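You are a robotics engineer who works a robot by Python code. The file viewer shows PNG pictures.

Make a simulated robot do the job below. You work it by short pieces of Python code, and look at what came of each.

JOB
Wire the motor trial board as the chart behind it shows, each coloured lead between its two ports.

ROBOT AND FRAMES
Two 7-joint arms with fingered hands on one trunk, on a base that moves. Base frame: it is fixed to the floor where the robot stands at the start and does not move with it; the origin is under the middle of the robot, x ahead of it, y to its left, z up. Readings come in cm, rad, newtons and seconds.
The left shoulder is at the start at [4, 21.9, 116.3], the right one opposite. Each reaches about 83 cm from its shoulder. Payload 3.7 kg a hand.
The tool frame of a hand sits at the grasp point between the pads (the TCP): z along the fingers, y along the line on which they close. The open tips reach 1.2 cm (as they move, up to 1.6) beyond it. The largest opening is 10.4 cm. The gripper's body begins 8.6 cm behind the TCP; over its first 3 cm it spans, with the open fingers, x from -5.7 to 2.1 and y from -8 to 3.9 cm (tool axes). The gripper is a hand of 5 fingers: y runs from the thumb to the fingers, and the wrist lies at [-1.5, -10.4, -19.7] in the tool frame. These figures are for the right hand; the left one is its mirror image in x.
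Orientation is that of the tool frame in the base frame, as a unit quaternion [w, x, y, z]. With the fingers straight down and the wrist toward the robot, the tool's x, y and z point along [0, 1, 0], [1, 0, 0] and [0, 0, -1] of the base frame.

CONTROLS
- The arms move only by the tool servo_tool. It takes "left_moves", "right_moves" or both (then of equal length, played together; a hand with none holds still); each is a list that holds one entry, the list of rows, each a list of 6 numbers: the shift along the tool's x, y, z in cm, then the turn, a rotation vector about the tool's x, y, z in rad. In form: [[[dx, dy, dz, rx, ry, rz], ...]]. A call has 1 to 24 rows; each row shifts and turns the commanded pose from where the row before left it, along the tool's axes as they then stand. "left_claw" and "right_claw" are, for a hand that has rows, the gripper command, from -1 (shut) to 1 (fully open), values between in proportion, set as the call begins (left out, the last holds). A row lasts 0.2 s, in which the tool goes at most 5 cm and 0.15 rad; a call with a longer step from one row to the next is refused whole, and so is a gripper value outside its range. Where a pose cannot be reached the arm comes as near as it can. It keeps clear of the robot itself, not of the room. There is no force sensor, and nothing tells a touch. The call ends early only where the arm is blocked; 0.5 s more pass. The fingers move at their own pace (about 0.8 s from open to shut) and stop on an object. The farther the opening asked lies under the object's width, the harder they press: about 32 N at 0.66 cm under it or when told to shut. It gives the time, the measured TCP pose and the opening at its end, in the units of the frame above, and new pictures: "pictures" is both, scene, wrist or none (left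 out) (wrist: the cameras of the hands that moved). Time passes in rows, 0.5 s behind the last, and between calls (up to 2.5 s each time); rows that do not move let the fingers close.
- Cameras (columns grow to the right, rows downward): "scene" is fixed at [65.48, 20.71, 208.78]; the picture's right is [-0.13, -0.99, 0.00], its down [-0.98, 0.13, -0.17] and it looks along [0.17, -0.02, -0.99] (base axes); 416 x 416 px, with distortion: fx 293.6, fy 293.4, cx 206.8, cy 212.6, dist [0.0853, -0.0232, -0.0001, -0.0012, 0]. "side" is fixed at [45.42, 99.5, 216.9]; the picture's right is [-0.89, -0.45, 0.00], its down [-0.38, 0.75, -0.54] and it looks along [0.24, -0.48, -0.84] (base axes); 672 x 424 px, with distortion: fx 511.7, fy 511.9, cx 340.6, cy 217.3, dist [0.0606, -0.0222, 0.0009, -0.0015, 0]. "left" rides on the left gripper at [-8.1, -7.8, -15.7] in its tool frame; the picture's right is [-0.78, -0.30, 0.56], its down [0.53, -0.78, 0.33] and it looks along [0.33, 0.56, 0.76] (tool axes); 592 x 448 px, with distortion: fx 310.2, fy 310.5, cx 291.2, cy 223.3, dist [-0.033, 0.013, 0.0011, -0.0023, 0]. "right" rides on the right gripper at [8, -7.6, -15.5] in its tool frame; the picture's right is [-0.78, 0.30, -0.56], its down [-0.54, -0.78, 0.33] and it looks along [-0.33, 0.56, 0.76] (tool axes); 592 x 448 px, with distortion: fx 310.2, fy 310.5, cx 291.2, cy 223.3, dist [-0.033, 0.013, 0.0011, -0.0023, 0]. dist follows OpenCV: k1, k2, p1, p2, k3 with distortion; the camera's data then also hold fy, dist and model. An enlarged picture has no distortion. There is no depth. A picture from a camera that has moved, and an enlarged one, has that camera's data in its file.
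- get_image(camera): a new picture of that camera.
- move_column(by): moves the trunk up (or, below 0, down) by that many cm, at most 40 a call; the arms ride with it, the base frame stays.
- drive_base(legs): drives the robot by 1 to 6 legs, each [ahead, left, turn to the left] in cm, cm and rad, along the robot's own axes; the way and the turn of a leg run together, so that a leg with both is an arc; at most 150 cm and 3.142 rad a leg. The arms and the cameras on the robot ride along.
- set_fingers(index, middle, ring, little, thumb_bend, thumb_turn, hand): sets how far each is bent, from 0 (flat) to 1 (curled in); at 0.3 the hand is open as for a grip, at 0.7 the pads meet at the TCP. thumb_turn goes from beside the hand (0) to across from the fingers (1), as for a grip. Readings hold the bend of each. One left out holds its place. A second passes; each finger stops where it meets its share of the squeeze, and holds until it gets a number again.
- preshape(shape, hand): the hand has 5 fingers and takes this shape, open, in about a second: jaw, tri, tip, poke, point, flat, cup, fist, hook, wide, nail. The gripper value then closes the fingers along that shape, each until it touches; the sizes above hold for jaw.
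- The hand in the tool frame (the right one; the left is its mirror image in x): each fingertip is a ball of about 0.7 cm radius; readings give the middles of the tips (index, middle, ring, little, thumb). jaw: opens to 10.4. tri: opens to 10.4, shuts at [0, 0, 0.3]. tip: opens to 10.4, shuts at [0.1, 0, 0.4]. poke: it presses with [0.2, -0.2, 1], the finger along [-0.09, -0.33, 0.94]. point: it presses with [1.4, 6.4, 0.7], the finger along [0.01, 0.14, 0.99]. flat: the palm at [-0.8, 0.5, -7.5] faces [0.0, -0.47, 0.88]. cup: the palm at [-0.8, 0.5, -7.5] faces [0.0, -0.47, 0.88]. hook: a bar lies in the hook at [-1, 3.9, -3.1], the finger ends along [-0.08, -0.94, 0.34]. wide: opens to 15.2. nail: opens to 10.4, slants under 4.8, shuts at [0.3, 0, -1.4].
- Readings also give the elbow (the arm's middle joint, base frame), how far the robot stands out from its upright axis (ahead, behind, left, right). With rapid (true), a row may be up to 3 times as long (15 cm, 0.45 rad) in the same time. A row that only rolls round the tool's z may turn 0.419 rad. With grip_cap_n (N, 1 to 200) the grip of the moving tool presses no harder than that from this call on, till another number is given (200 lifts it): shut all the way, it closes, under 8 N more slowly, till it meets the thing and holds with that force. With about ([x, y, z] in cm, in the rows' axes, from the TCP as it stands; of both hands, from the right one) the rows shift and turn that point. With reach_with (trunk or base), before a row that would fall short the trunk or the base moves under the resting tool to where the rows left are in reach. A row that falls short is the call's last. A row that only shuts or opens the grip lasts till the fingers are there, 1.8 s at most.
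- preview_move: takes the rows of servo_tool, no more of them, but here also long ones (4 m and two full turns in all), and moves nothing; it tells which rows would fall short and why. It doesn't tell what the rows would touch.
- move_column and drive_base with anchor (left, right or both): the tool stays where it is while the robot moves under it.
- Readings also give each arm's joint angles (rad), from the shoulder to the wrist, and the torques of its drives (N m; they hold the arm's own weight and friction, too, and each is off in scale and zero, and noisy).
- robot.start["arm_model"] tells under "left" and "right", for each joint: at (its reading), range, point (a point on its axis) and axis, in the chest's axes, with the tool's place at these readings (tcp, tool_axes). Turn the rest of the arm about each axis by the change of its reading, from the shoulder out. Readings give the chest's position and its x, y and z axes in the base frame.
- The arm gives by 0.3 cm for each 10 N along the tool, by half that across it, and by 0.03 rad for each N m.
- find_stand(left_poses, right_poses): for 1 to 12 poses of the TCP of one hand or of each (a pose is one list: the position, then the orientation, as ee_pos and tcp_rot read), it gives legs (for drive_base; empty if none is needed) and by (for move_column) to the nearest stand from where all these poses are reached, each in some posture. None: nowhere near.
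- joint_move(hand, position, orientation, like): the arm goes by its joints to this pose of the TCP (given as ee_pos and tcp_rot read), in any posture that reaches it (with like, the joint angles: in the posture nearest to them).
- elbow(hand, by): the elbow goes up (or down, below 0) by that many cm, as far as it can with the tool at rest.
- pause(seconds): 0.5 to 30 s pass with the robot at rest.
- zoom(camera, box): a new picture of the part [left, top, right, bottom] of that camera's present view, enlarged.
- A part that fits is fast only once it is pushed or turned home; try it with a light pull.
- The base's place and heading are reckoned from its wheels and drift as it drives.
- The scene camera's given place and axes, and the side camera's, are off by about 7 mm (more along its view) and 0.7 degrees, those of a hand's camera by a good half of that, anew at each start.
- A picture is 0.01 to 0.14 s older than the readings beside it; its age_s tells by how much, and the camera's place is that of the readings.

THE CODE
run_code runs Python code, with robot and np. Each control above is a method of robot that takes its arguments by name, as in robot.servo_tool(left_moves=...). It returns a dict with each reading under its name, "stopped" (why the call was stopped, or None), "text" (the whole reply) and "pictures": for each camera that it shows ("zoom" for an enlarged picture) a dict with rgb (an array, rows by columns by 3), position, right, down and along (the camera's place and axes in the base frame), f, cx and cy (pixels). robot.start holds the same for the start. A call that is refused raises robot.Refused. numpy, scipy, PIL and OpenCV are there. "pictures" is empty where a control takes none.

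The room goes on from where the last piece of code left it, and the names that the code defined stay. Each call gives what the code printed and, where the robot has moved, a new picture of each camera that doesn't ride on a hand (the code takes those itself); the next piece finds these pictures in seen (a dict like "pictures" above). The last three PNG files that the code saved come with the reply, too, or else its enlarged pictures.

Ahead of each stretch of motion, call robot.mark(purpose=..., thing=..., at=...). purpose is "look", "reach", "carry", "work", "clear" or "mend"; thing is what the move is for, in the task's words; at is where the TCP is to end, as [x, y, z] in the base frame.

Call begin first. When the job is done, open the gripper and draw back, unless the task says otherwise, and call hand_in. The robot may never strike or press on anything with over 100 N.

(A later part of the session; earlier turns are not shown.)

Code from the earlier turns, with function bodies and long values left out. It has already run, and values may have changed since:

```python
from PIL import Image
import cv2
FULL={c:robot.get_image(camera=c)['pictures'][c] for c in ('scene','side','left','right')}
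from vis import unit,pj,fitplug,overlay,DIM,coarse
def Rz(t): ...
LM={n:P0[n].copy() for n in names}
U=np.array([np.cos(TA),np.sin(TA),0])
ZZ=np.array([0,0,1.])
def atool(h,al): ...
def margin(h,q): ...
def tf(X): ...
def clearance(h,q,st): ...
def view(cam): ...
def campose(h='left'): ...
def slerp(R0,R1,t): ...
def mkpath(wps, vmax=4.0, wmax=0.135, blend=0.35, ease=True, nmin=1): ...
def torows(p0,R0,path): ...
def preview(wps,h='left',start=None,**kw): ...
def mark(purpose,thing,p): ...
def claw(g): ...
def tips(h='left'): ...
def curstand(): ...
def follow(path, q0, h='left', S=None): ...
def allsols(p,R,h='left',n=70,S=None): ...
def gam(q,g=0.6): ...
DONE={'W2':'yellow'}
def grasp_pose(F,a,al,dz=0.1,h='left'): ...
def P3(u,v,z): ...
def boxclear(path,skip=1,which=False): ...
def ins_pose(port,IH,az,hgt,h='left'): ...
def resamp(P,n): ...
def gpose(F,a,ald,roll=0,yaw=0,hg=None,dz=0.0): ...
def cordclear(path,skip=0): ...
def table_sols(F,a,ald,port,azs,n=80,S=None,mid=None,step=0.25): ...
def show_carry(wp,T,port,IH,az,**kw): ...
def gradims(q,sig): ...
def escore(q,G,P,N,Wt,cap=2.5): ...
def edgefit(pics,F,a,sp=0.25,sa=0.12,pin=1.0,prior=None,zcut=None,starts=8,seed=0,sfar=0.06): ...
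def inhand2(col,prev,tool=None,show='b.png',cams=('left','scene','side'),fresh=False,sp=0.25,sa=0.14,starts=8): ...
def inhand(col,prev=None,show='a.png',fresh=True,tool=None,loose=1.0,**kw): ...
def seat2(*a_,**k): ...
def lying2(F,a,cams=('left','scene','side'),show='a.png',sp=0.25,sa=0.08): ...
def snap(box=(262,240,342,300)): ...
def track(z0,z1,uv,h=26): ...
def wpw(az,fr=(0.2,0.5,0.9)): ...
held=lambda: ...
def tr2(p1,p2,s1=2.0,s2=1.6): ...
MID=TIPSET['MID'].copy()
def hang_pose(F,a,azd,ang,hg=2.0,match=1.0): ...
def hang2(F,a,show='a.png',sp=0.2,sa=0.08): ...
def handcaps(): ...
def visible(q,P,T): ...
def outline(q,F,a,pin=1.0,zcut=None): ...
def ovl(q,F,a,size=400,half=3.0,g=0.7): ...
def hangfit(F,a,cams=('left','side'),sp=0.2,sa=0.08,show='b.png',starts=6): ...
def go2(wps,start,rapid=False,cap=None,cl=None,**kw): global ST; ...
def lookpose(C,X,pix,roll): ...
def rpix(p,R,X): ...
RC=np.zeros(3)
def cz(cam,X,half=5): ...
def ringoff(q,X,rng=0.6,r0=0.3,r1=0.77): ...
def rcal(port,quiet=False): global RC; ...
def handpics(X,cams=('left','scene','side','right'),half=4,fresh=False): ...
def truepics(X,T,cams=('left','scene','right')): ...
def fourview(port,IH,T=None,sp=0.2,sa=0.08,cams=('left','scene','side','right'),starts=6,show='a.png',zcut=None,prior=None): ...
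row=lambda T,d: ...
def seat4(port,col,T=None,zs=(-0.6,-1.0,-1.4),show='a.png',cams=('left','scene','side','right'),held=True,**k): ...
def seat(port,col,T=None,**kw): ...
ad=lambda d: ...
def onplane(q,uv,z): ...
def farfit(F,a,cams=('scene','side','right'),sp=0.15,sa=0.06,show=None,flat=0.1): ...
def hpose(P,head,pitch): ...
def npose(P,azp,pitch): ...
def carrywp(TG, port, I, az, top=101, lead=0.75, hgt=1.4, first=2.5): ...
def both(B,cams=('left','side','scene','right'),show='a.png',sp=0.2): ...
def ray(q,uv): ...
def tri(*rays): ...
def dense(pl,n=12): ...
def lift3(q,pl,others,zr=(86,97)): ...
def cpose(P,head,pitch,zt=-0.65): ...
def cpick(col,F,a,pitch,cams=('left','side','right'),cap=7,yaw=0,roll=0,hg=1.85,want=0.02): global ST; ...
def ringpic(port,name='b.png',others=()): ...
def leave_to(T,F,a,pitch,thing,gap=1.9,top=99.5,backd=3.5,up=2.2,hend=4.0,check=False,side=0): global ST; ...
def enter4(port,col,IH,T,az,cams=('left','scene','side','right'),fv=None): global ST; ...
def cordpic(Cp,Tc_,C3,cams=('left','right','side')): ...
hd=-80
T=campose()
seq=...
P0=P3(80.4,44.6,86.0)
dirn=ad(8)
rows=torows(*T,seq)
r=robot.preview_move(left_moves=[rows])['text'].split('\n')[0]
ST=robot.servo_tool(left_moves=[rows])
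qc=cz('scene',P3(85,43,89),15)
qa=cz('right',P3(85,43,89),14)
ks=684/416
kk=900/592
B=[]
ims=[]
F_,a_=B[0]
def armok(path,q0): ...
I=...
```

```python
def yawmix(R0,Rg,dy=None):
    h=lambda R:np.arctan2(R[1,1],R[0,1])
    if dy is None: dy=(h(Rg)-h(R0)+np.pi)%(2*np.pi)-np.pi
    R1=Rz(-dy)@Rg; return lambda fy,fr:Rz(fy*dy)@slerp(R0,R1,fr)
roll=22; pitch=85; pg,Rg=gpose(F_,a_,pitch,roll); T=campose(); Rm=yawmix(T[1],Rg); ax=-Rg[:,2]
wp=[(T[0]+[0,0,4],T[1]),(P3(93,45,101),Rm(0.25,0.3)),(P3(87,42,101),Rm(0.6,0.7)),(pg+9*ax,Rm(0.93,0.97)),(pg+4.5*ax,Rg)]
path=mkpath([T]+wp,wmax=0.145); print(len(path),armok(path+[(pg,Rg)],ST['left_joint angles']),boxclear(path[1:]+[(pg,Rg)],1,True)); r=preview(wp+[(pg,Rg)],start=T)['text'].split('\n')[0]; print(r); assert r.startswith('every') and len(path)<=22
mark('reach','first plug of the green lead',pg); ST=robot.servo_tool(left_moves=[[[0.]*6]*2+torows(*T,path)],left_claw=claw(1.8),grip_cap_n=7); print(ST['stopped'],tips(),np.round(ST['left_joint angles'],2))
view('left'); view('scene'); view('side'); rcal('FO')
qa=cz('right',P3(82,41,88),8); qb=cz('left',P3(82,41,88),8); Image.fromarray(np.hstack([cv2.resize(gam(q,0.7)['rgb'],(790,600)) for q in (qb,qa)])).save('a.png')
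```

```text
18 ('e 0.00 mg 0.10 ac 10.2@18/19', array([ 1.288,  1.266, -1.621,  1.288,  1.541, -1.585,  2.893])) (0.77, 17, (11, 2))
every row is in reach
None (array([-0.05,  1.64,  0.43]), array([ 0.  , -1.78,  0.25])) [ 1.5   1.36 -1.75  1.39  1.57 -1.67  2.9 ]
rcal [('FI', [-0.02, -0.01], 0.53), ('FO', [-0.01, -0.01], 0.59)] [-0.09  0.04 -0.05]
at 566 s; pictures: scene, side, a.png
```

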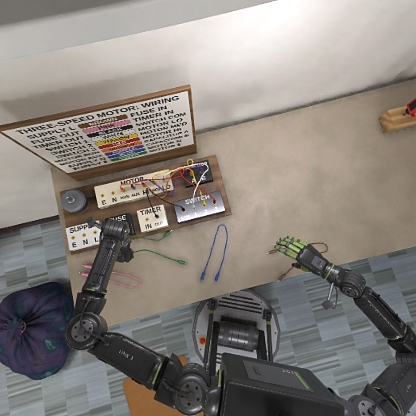

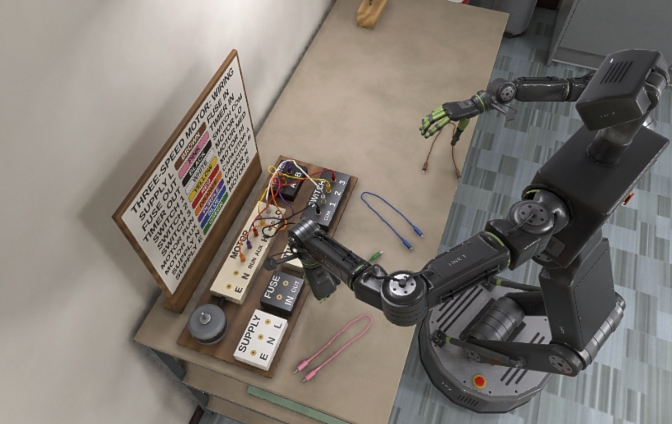

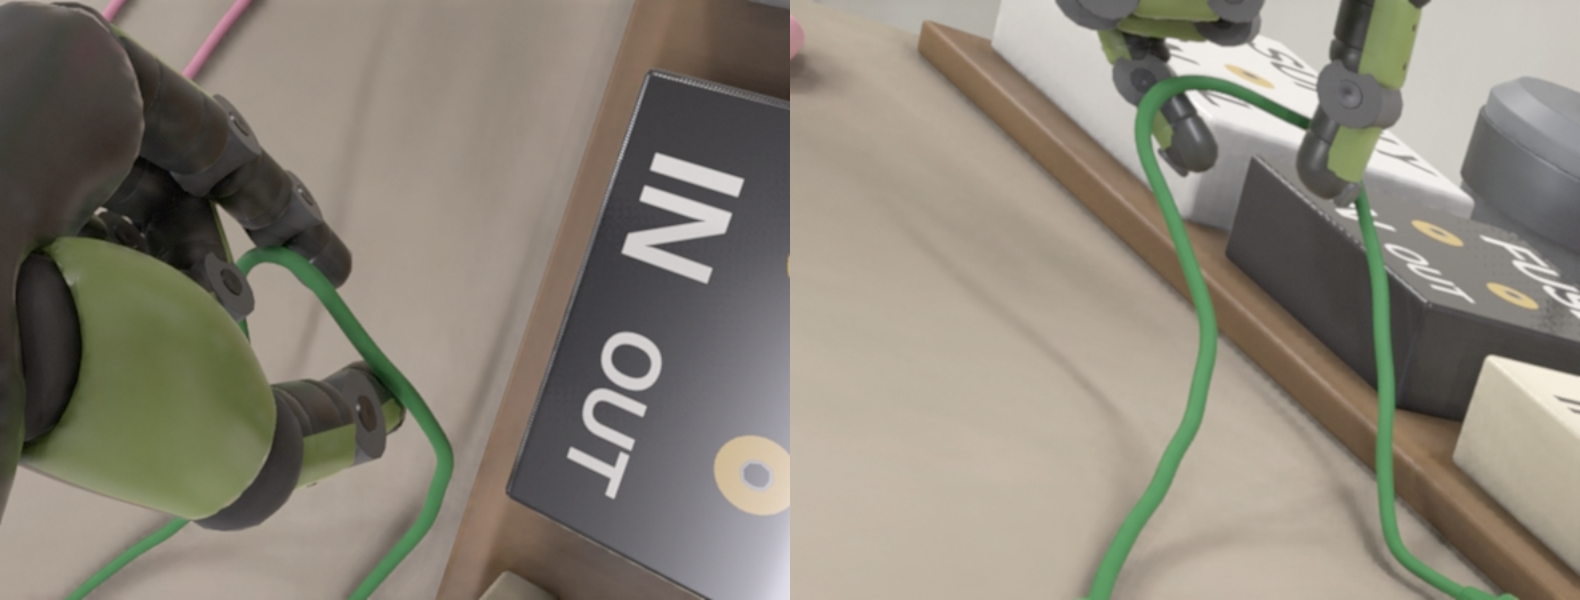

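```python
T=campose(); mark('mend','lay the green lead over the FUSE block',P3(78,43,118))
ST=robot.servo_tool(left_moves=[[[0.]*6]],left_claw=-1,grip_cap_n=5); view('left'); T=campose()
Te=cpose(P3(77,44,117.5),-80,57); Rm=yawmix(T[1],Te[1]); hk=T[0]+T[1]@np.array([-0.05,0,-0.65]); hp=lambda P,R:(P-R@np.array([-0.05,0,-0.65]),R)
wp=[hp(hk+[0,0,5]-1*U,Rm(0.1,0.2)),hp(P3(79,41,107),Rm(0.45,0.7)),hp(P3(77.5,43,115),Rm(0.8,1)),Te]
path=mkpath([T]+wp,wmax=0.145); print(len(path),armok(path,ST['left_joint angles'])); r=preview(wp,start=T)['text'].split('\n')[0]; print(r); assert r.startswith('every')
go2(wp,T,wmax=0.145); ST=robot.pause(seconds=1.5)
view('left'); view('right'); view('side'); T=campose(); Xc=P3(77,44,96); qa=cz('right',Xc,9); qb=cz('left',Xc,9)
Image.fromarray(np.hstack([gam(qa,0.75)['rgb'],gam(qb,0.75)['rgb']])).save('a.png')
```

```text
18 ('e 0.00 mg 0.11 ac 16.0@0/18', array([ 1.764,  2.076, -1.334,  1.848,  1.798, -1.176,  0.567]))
every row is in reach
go2 18 rows; off [-0.14 -0.02  0.09] gap 0.0 clock 571.7 q [ 1.98  2.06 -1.42  1.85  1.72 -1.3   0.59] (array([-0.37,  0.34,  0.48]), array([ 0.11, -0.59,  0.36]))
at 576 s; pictures: scene, side, a.png
```

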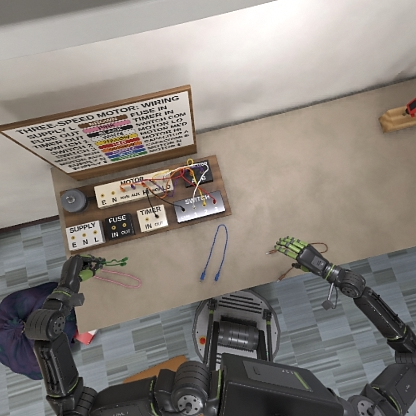

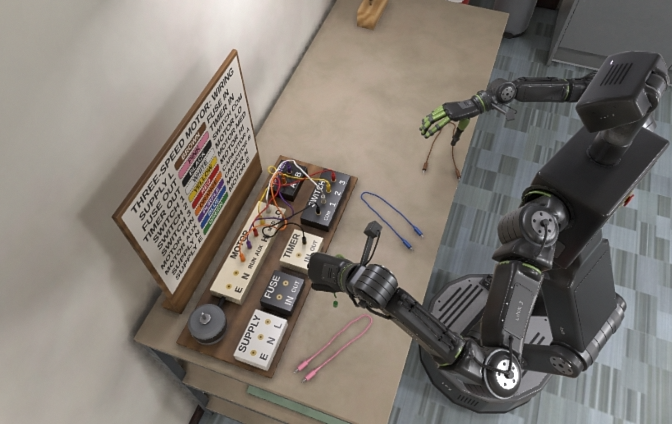

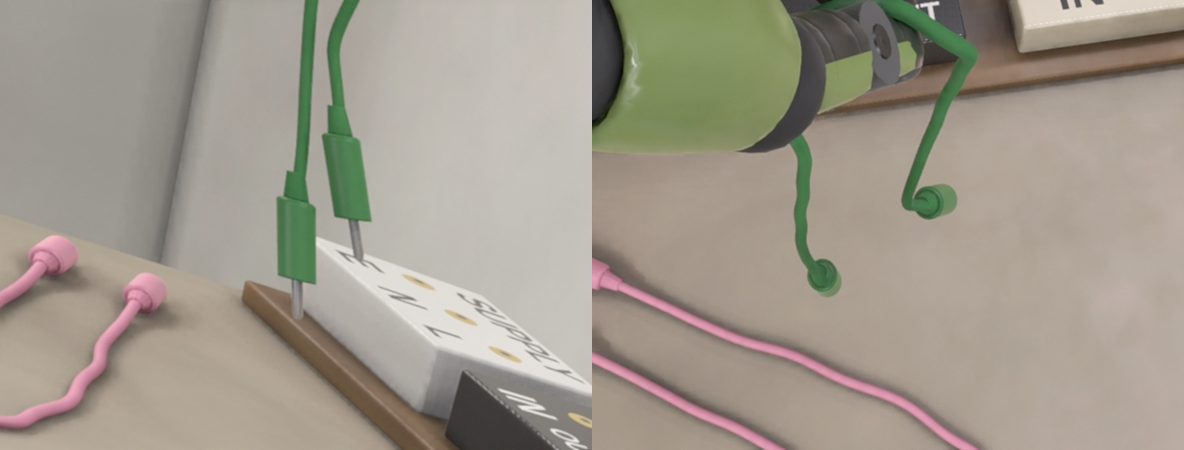

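```python
tA=tri(ray(qa,(298,318)),ray(qb,(236,286))); tB=tri(ray(qa,(360,259)),ray(qb,(358,200))); hk=T[0]+T[1]@np.array([-0.05,0,-0.65]); print(tf(tA),tA[2],tf(tB),tB[2],tf(hk),hk[2])
```

```text
[77.228 46.302] 91.19877806418975 [77.802 41.154] 95.38232273596368 [76.577 43.967] 117.44400499755129
at 576 s; pictures: none, as the robot has not moved
```

```python
hd=-80; T=campose()
seq=mkpath([T,cpose(P3(75.2,45.2,113.0),hd,57)],vmax=1.2,ease=False)
seq+=[cpose(P3(*x),hd,57) for x in ((75.3,45.2,112.0),(76.2,45.2,110.2),(77.0,45.2,108.7),(77.4,45.2,107.9))]
P0=P3(77.4,45.2,86.0); dirn=ad(-5)
for el in (84,76,68,60,52,44,37,30,24,20,18): seq.append(cpose(P0+(21.8+(90-el)*0.015)*(np.cos(np.radians(el))*dirn+np.sin(np.radians(el))*ZZ),hd,57+(90-el)*0.1))
rows=torows(*T,seq); r=robot.preview_move(left_moves=[rows])['text'].split('\n')[0]; print(len(rows),np.r_[tf(seq[-1][0]),seq[-1][0][2]],cordclear(seq[-3:]),boxclear(seq,1,True),r); assert r.startswith('every')
ST=robot.servo_tool(left_moves=[rows]); print(ST['stopped'])
mark('clear','green lead',seq[-1][0]); ST=robot.servo_tool(left_moves=[[[0.]*6]],left_claw=claw(6.0),grip_cap_n=7); print(tips())
view('left'); view('right'); view('side'); view('scene')
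Image.fromarray(np.hstack([cv2.resize(gam(cz('scene',P3(87,43,89),16),0.7)['rgb'],(684,684)),cv2.resize(gam(cz('right',P3(87,43,89),14),0.7)['rgb'],(900,684))])).save('a.png'); Image.fromarray(gam(FULL['left'],0.7)['rgb']).save('b.png')
```

```text
20 [99.119 43.069 92.463] {'yellow': 17.8, 'red': 13.6, 'purple': 9.7, 'orange': 5.8} (2.43, 19, (10, 5)) every row is in reach
None
(array([0.  , 3.72, 0.46]), array([-0.01, -3.79,  0.34]))
at 585 s; pictures: scene, side, a.png, b.png
```

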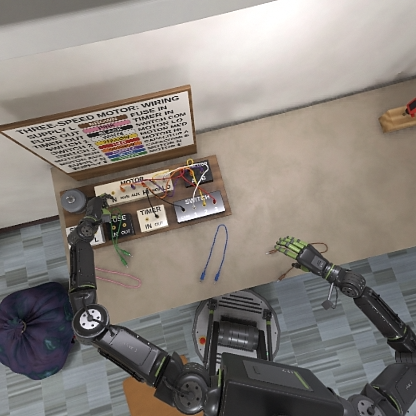

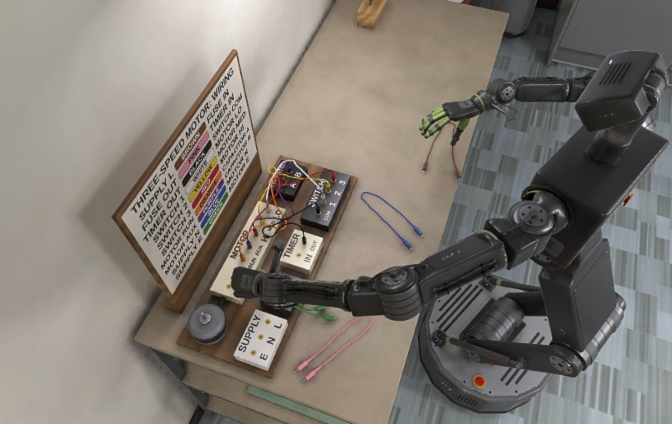

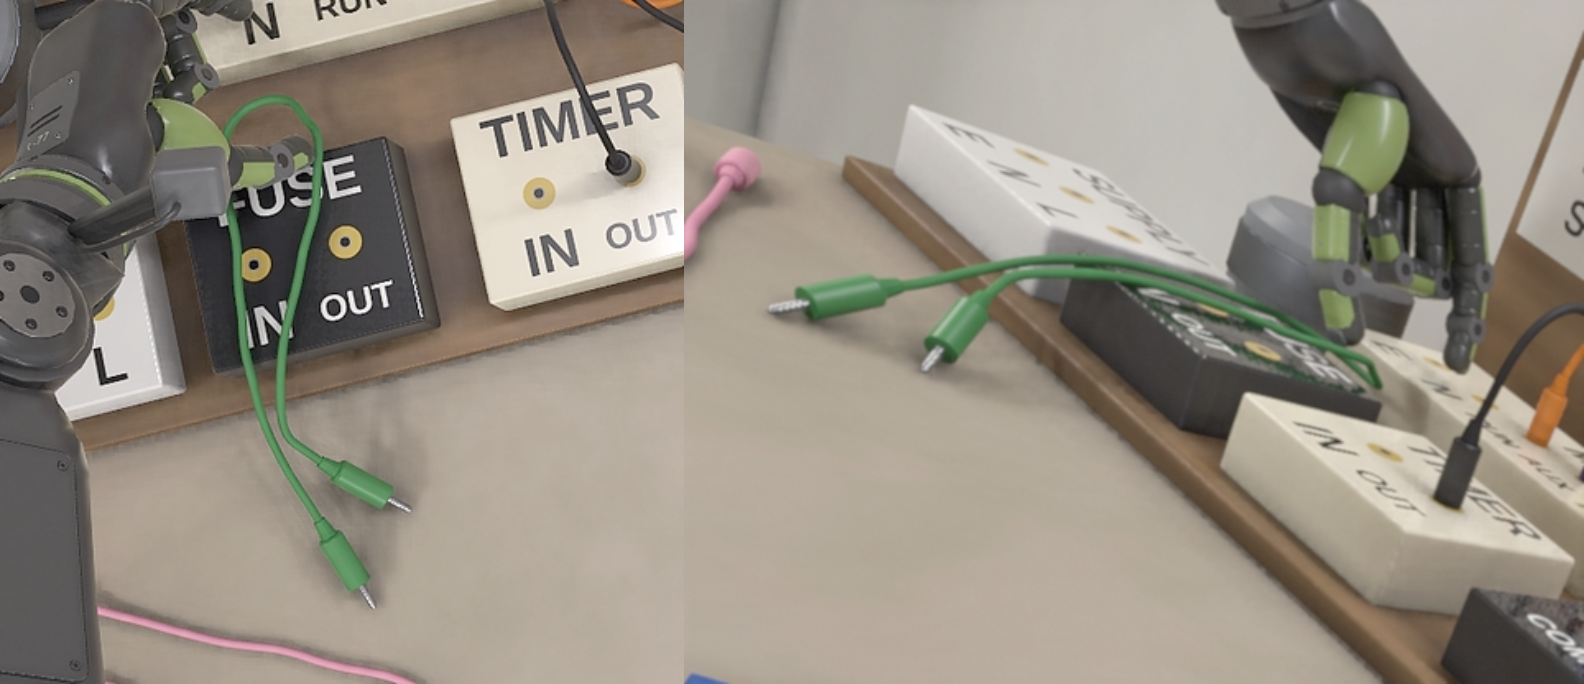

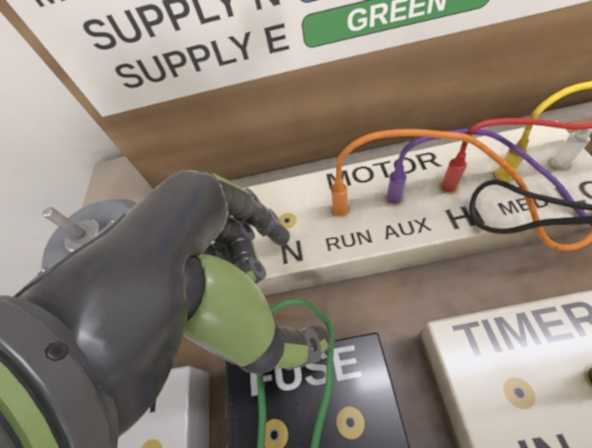

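```python
qc=cz('scene',P3(87,43,89),16); qa=cz('right',P3(87,43,89),14); B=[]; ims=[]
for fs,ss,fr,sr in (((386,498),(337,470),(941,348),(978,305)),((360,580),(330,537),(812,302),(882,288))):
    Fk=tri(ray(qa,(np.array(fr)-[684,0])/kk),ray(qc,np.array(fs)/ks)); Sk=tri(ray(qa,(np.array(sr)-[684,0])/kk),ray(qc,np.array(ss)/ks))
    F_,a_,im=farfit(Fk,unit(Fk-Sk),cams=('scene','right','side'),flat=0.3); B.append((F_,a_)); ims.append(im); print('pinch',tf(F_-1.85*a_).round(1),(F_-1.85*a_)[2]-85.9)
Image.fromarray(np.vstack(ims)).save('a.png')
for F_,a_ in B:
  for roll in (0,15):
    pitch=48-np.degrees(np.arcsin(a_[2])); pg,Rg=gpose(F_,a_,pitch,roll); I=(Rg.T@(F_-pg),Rg.T@a_); sol=[q_ for q_ in allsols(pg,Rg,n=30) if q_[5]<0 and q_[2]<0]
    print('pitch %.0f'%pitch,roll,boxclear([(pg,Rg)],1,True),[q_.round(2) for q_ in sol[:1]])
    for port,az_ in (('ME',0),('SE',0)):
        if sol: s,qe=armok(mkpath([(pg,Rg)]+carrywp((pg,Rg),port,I,az_,top=101)+[ins_pose(port,I,az_,-1.5)]),sol[0]); print('     ',port,az_,s,qe.round(2))
```

```text
farfit u,v [79.67 42.89] rest 0.35 az -134.4 tilt -29.4 [63.  57.2 58.1]
pinch [80.8 44. ] 1.8400203233250636
farfit u,v [76.02 44.97] rest 0.21 az -164.0 tilt -20.4 [57.1 47.  63.2]
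pinch [77.7 45.4] 1.4392594944159072
pitch 77 0 (1.94, 0, (6, 2)) [array([ 1.15,  1.12, -1.46,  0.98,  1.42, -1.92,  2.56])]
      ME 0 e 0.00 mg 0.05 ac 3.8@13/14 [ 1.09  1.09 -1.46  1.    0.43 -1.    2.76]
      SE 0 e 0.00 mg 0.03 ac 8.4@0/14 [ 1.93  1.64 -2.53  1.42  0.32 -0.82  2.97]
pitch 77 15 (1.95, 0, (10, 7)) [array([ 0.61,  1.21, -0.66,  1.22,  1.2 , -1.9 ,  2.45])]
      ME 0 e 0.00 mg 0.07 ac 3.8@12/13 [ 0.77  1.02 -0.84  1.    0.2  -1.06  2.55]
      SE 0 e 0.00 mg 0.03 ac 11.3@0/13 [ 1.93  1.64 -2.53  1.42  0.32 -0.82  2.97]
pitch 68 0 (2.09, 0, (10, 7)) [array([ 1.  ,  1.22, -1.32,  1.24,  1.2 , -1.92,  2.16])]
      ME 0 e 0.00 mg 0.04 ac 3.8@13/14 [ 0.99  1.08 -1.27  1.    0.36 -1.02  2.7 ]
      SE 0 e 0.00 mg 0.03 ac 8.6@0/13 [ 1.93  1.64 -2.53  1.42  0.32 -0.82  2.97]
pitch 68 15 (1.42, 0, (10, 7)) [array([ 0.58,  1.29, -0.77,  1.32,  1.18, -1.83,  1.96])]
      ME 0 e 0.00 mg 0.11 ac 3.8@13/14 [ 0.75  1.01 -0.81  1.    0.19 -1.06  2.54]
      SE 0 e 0.00 mg 0.03 ac 11.2@0/13 [ 1.93  1.64 -2.53  1.42  0.32 -0.82  2.97]
at 585 s; pictures: a.png
```

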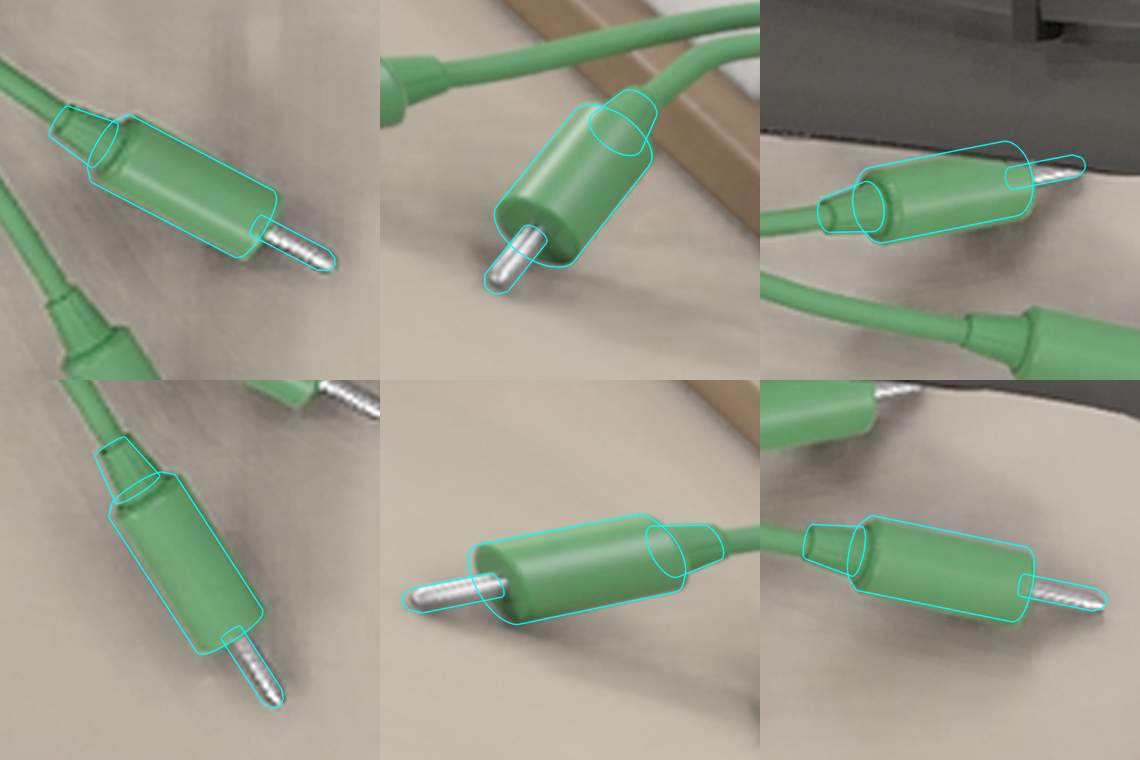

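```python
F_,a_=B[1]; roll=4; pitch=68; pg,Rg=gpose(F_,a_,pitch,roll); T=campose(); Rm=yawmix(T[1],Rg); ax=-Rg[:,2]
wp=[(T[0]+[0,0,5],T[1]),(P3(92,44.5,101),Rm(0.3,0.25)),(P3(84,45,99.5),Rm(0.7,0.7)),(pg+[0,0,7]+ax,Rm(0.95,0.97)),(pg+[0,0,4],Rg)]
path=mkpath([T]+wp,wmax=0.145); print(len(path),armok(path+[(pg,Rg)],ST['left_joint angles']),boxclear(path[1:]+[(pg,Rg)],1,True)); r=preview(wp+[(pg,Rg)],start=T)['text'].split('\n')[0]; print(r); assert r.startswith('every') and len(path)<=24
mark('reach','first plug of the green lead',pg); rows=torows(*T,path); ST=robot.servo_tool(left_moves=[rows],left_claw=claw(1.8),grip_cap_n=7); print(ST['stopped'],tips(),np.round(ST['left_joint angles'],2))
rcal('FO'); B=both(B,cams=('left','scene','right'),sp=0.2)
```

```text
16 ('e 0.00 mg 0.10 ac 7.5@16/17', array([ 1.39 ,  1.248, -1.872,  1.258,  1.418, -1.741,  2.147])) (1.91, 15, (10, 7))
every row is in reach
None (array([-0.15,  1.47,  0.41]), array([-0.03, -1.66,  0.3 ])) [ 1.72  1.27 -2.18  1.32  1.5  -1.77  2.15]
rcal [('FO', [0.01, -0.3], 0.62)] [-0.06 -0.06 -0.33]
[64.  32.9 59.5] [ 0.14 -0.03 -0.01] [-0.1  -0.04 -0.17] az -134.7 tilt -29.1 rest 0.18
[61.5 46.3 49.5] [ 0.06 -0.03 -0.06] [-0.   -0.05 -0.15] az -163.4 tilt -20.3 rest 0.06
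at 589 s; pictures: scene, side, a.png
```

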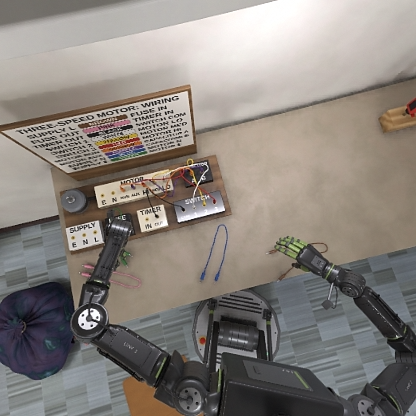

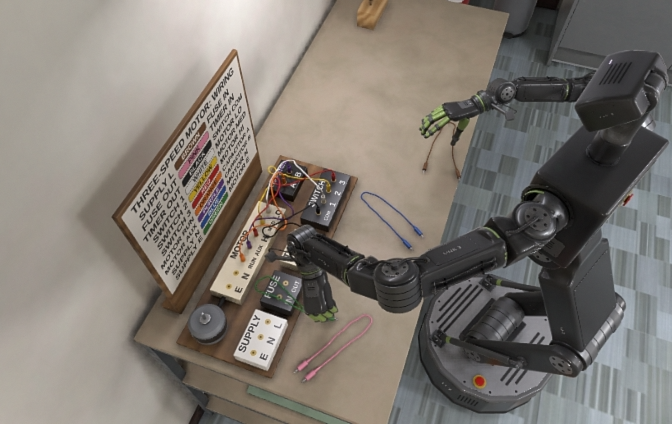

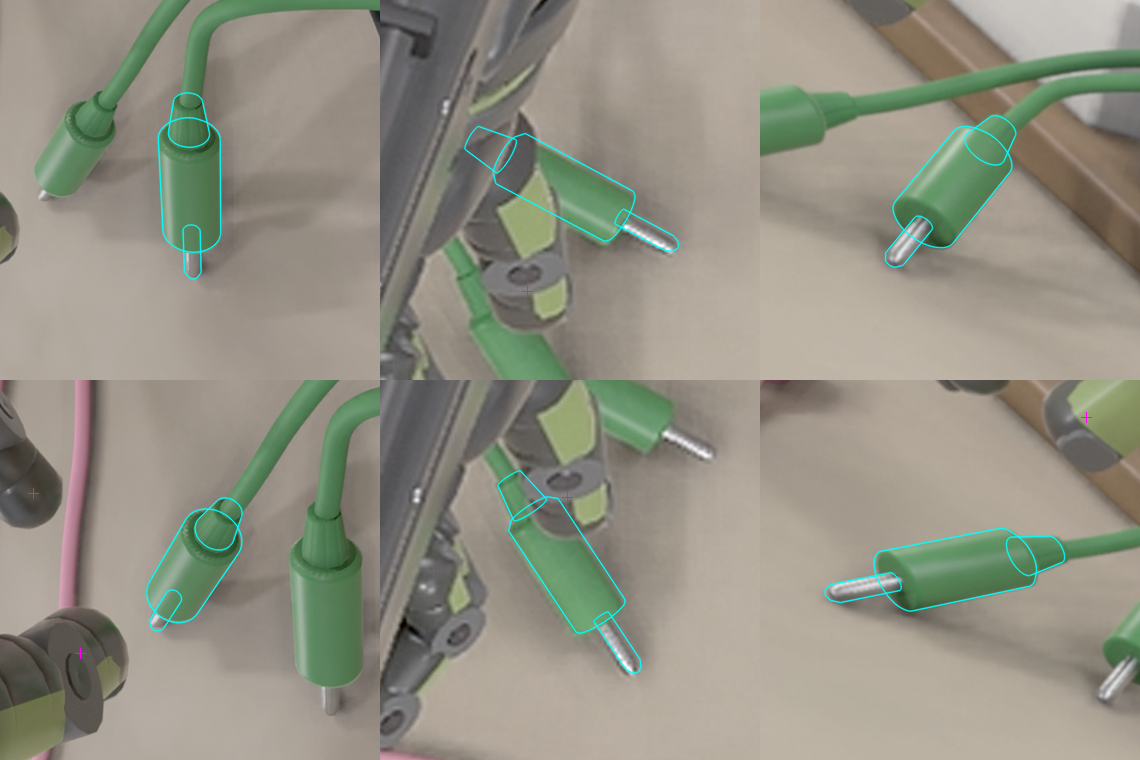

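```python
F_,a_=B[1]; TG,IH=cpick('green',F_,a_,68,cams=('left','scene','right'),roll=4)
for az in (10,-5,-20,-35):
    wp=carrywp(TG,'SE',IH,az,top=99,hgt=0.9); show_carry(wp,TG,'SE',IH,az,vmax=3,wmax=0.12)
```

```text
go 4 rows; off [0.   0.17 0.13] [ 0.1  0.2 -0.3] gap 1.9 q [1.61, 1.22, -2.18, 1.26, 1.52, -1.66, 2.16]
hangfit [43.3 48.2 46.9] [0.03 0.03 0.02] rest -0.02 tips inside of axis 0.07 side 0.04 along -0.10 [0.74 0.   0.67]
shut 0.97 (array([-0.03,  1.09,  0.38]), array([ 0.01, -1.08,  0.33]))
inhand2 al 48.1 yaw 0.1 h 1.85 off -0.03 y 0.09 tip [2.4  0.09 2.56] [-0.01 -0.01 -0.03] [36.1 32.1 41. ] [-116.1, -115.8, -115.6, -115.4]
10 14 e 0.00 [ 1.88  1.59 -2.41  1.46  0.44 -1.04  2.97] mg 0.03 ac 8.6 (3.72, 10, (2, 3)) {'yellow': 19.2, 'red': 16.0, 'purple': 13.8, 'orange': 11.6} left hand would fall short: row 12, 13 (row 12: joint 7 at its end (1 is at the shoulder); short by 0.8 cm and 0.0 rad; another posture of the arm reaches the last pose; with reach_with the robot look
-5 14 e 0.00 [ 1.54  1.7  -2.09  1.46  0.34 -0.74  2.86] mg 0.14 ac 8.6 (3.5, 10, (2, 3)) {'yellow': 19.0, 'red': 15.8, 'purple': 13.7, 'orange': 11.6} every row is in reach
-20 15 e 0.00 [ 1.79  1.8  -2.26  1.38  0.37 -0.41  2.56] mg 0.28 ac 8.7 (3.58, 11, (2, 3)) {'yellow': 18.8, 'red': 15.7, 'purple': 13.6, 'orange': 11.5} every row is in reach
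-35 16 e 0.00 [ 1.7   1.77 -2.24  1.2   1.83 -0.05  1.  ] mg 0.29 ac 8.7 (4.09, 12, (2, 3)) {'yellow': 18.6, 'red': 15.6, 'purple': 13.6, 'orange': 11.5} every row is in reach
at 591 s; pictures: scene, side, b.png, a.png
```

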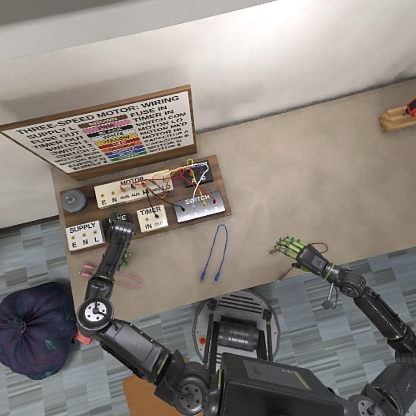

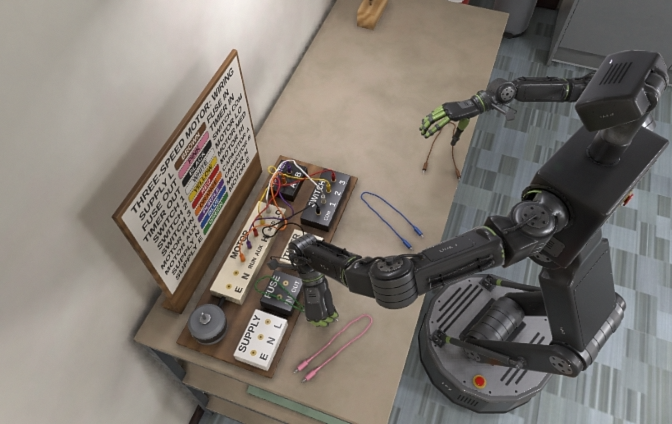

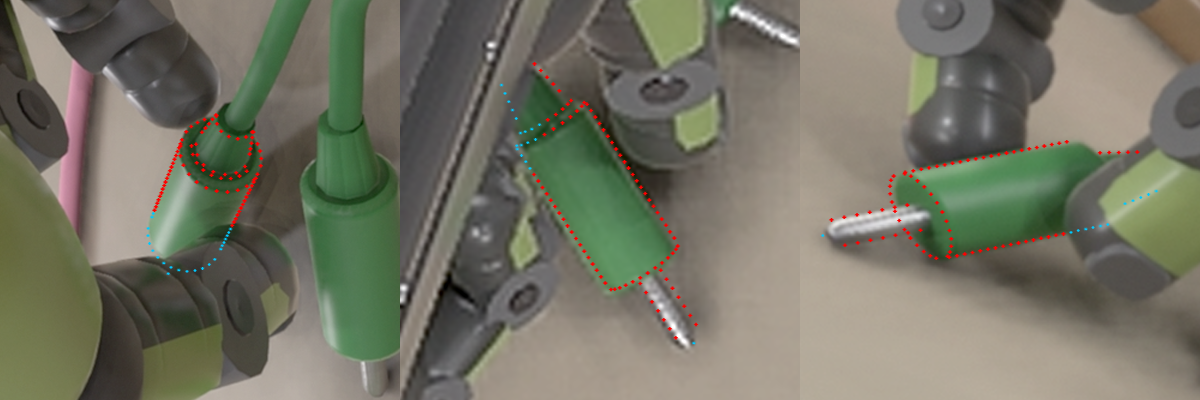

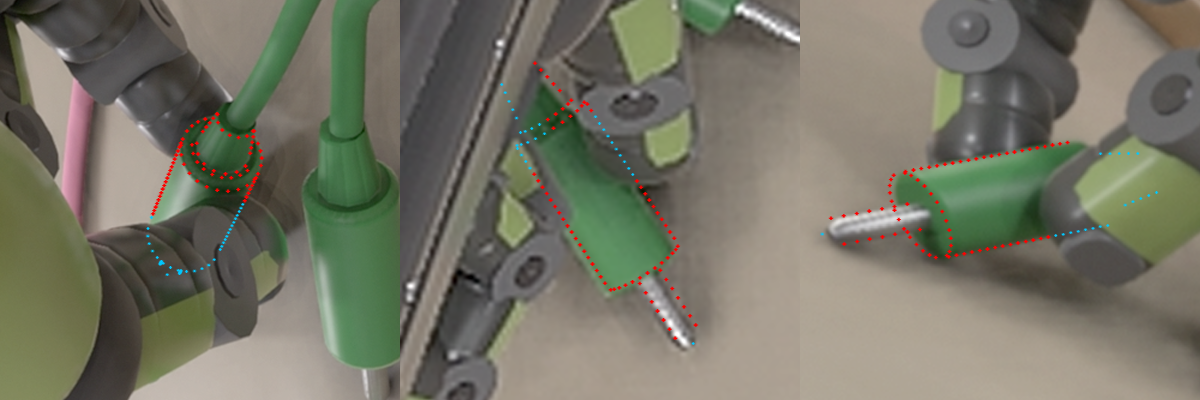

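```python
az=-12; wp=carrywp(TG,'SE',IH,az,top=98.5,hgt=1.0); assert show_carry(wp,TG,'SE',IH,az,vmax=3,wmax=0.12)
mark('carry','green lead to SUPPLY E',wp[-1][0]); go2(wp,TG,vmax=3,wmax=0.12); print(held())
if held(): T,IH2,pics=fourview('SE',IH,sp=0.25,sa=0.1,starts=10,show='c.png')
```

```text
-12 15 e 0.00 [ 1.63  1.75 -2.15  1.44  0.32 -0.59  2.76] mg 0.24 ac 8.6 (3.57, 11, (2, 3)) {'yellow': 18.9, 'red': 15.7, 'purple': 13.6, 'orange': 11.5} every row is in reach
go2 15 rows; off [-0.25  0.24  0.15] gap 0.96 clock 594.9 q [ 2.06  1.84 -2.41  1.44  0.35 -0.63  2.53] (array([-0.03,  1.09,  0.38]), array([ 0.01, -1.08,  0.33]))
True
rcal: no ring
[39.6 40.3 39.3 37.5] [-0.01 -0.01 -0.  ] tip u -0.13 v 0.29 z 0.91 lean u -0.6 v 1.3 [1.4  0.21 1.71] [0.76 0.02 0.65]
at 595 s; pictures: scene, side, c.png
```

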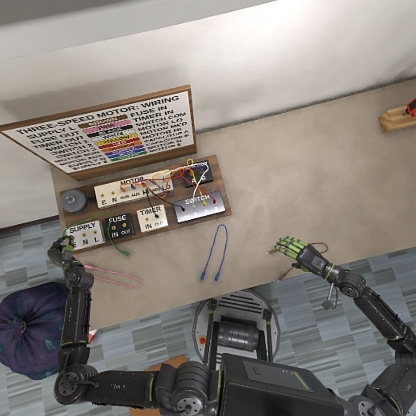

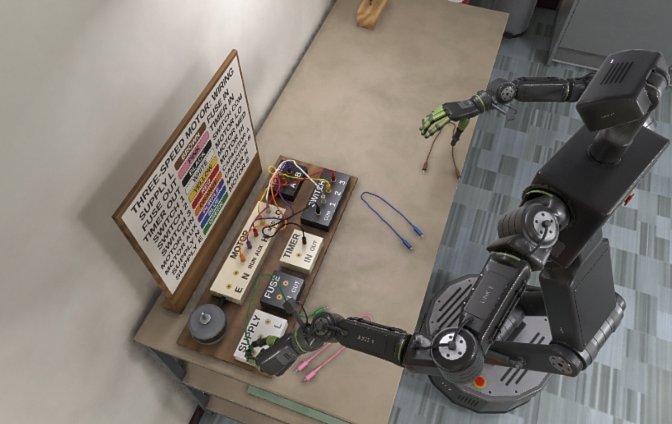

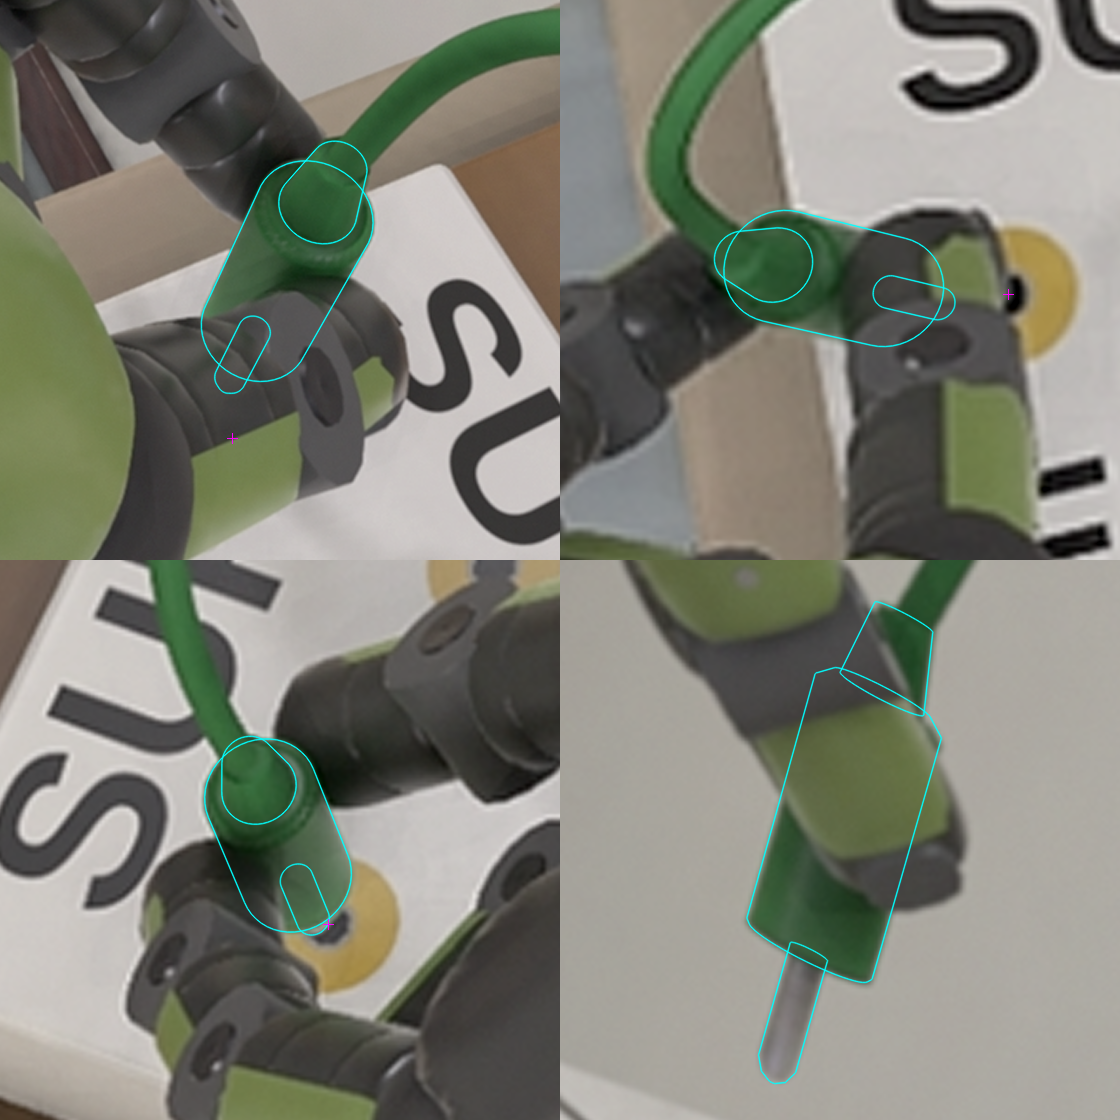

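```python
q=cz('right',LM['SE']+[0,0,1],7); im=cv2.resize(q['rgb'],None,fx=2,fy=2,interpolation=cv2.INTER_CUBIC)
for k in ('SE','SN','SL','FI','FO'):
    uv=pj(q,LM[k][None])[0]*2; cv2.drawMarker(im,tuple(int(round(x)) for x in uv),(255,0,255),cv2.MARKER_CROSS,9,1); print(k,ringoff(q,LM[k]))
Image.fromarray(im).save('a.png')
```

```text
SE (array([0.013, 0.027]), 0.2692603098001763)
SN (array([0.013, 0.026]), 0.2344386808541469)
SL (array([-0.026,  0.013]), 0.15171987887137328)
FI None
FO None
at 595 s; pictures: a.png
```

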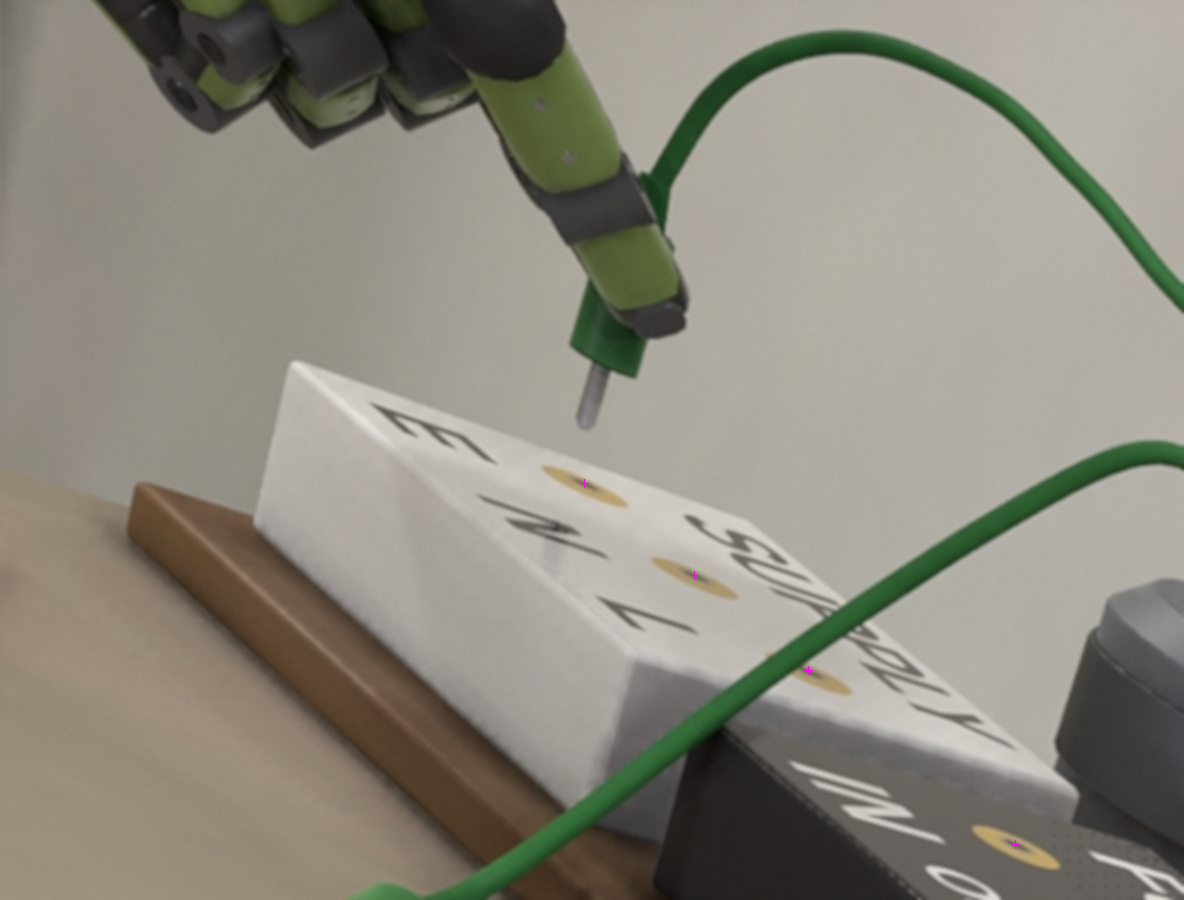

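```python
def rcal(port,quiet=False):
    global RC
    view('right'); X=LM[port]; q=cz('right',X+[0,0,1],7); ds=[]
    for k in LM:
        if k in DONE or np.linalg.norm(LM[k]-X)>6: continue
        o=ringoff(q,LM[k])
        if o and o[1]>(0.14 if k[0] in 'SM' else 0.3): ds.append((k,o[0],o[1]))
    if not ds: print('rcal: no ring'); return
    w=np.array([d[2]**3 for d in ds]); d=(np.array([d[1] for d in ds])*w[:,None]).sum(0)/w.sum(); dd=unit(X-q['position']); e1=unit(np.cross(q['down'],dd)); e2=np.cross(dd,e1)
    RC=RC-d[0]*e1-d[1]*e2
    if not quiet: print('rcal',[(k,o.round(2).tolist(),round(s,2)) for k,o,s in ds],RC.round(2))
def seat(port,col,T=None,**kw): return seat4(port,col,T,**kw)
T,SW=enter4('SE','green',IH2,T,az)
```

```text
go2 2 rows; off [ 0.01 -0.08  0.03] gap 0.96 clock 595.9 q [ 2.07  1.84 -2.43  1.44  0.34 -0.63  2.55] (array([-0.03,  1.09,  0.38]), array([ 0.01, -1.08,  0.33]))
[40.  40.8 39.8 36.8] [-0.   -0.   -0.01] tip u -0.09 v 0.02 z 0.34 lean u -0.8 v 1.7 [1.37 0.22 1.67] [0.76 0.03 0.65]
(array([-0.03,  1.09,  0.38]), array([-0.2 , -1.02,  0.29])) [-2.7 -1.3  6.2]
[37.7 39.3 40.8 34.4] [-0.01 -0.03 -0.01] tip u 0.01 v -0.02 z -0.41 lean u 0.6 v 1.6 [1.29 0.2  1.67] [0.74 0.03 0.67]
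seat4 SE green gap 0.65 lean u -0.1 v 2.3 [39.7 39.8 38.9 28.8] [-0.01 -0.   -0.03]
force [-2.1 -1.1  6.2] pinch rel plug: fw -0.11 side -0.16 up 0.10 (array([-0.03,  1.09,  0.38]), array([-0.2 , -1.02,  0.29]))
at 598 s; pictures: scene, side, b.png, a.png, c.png
```

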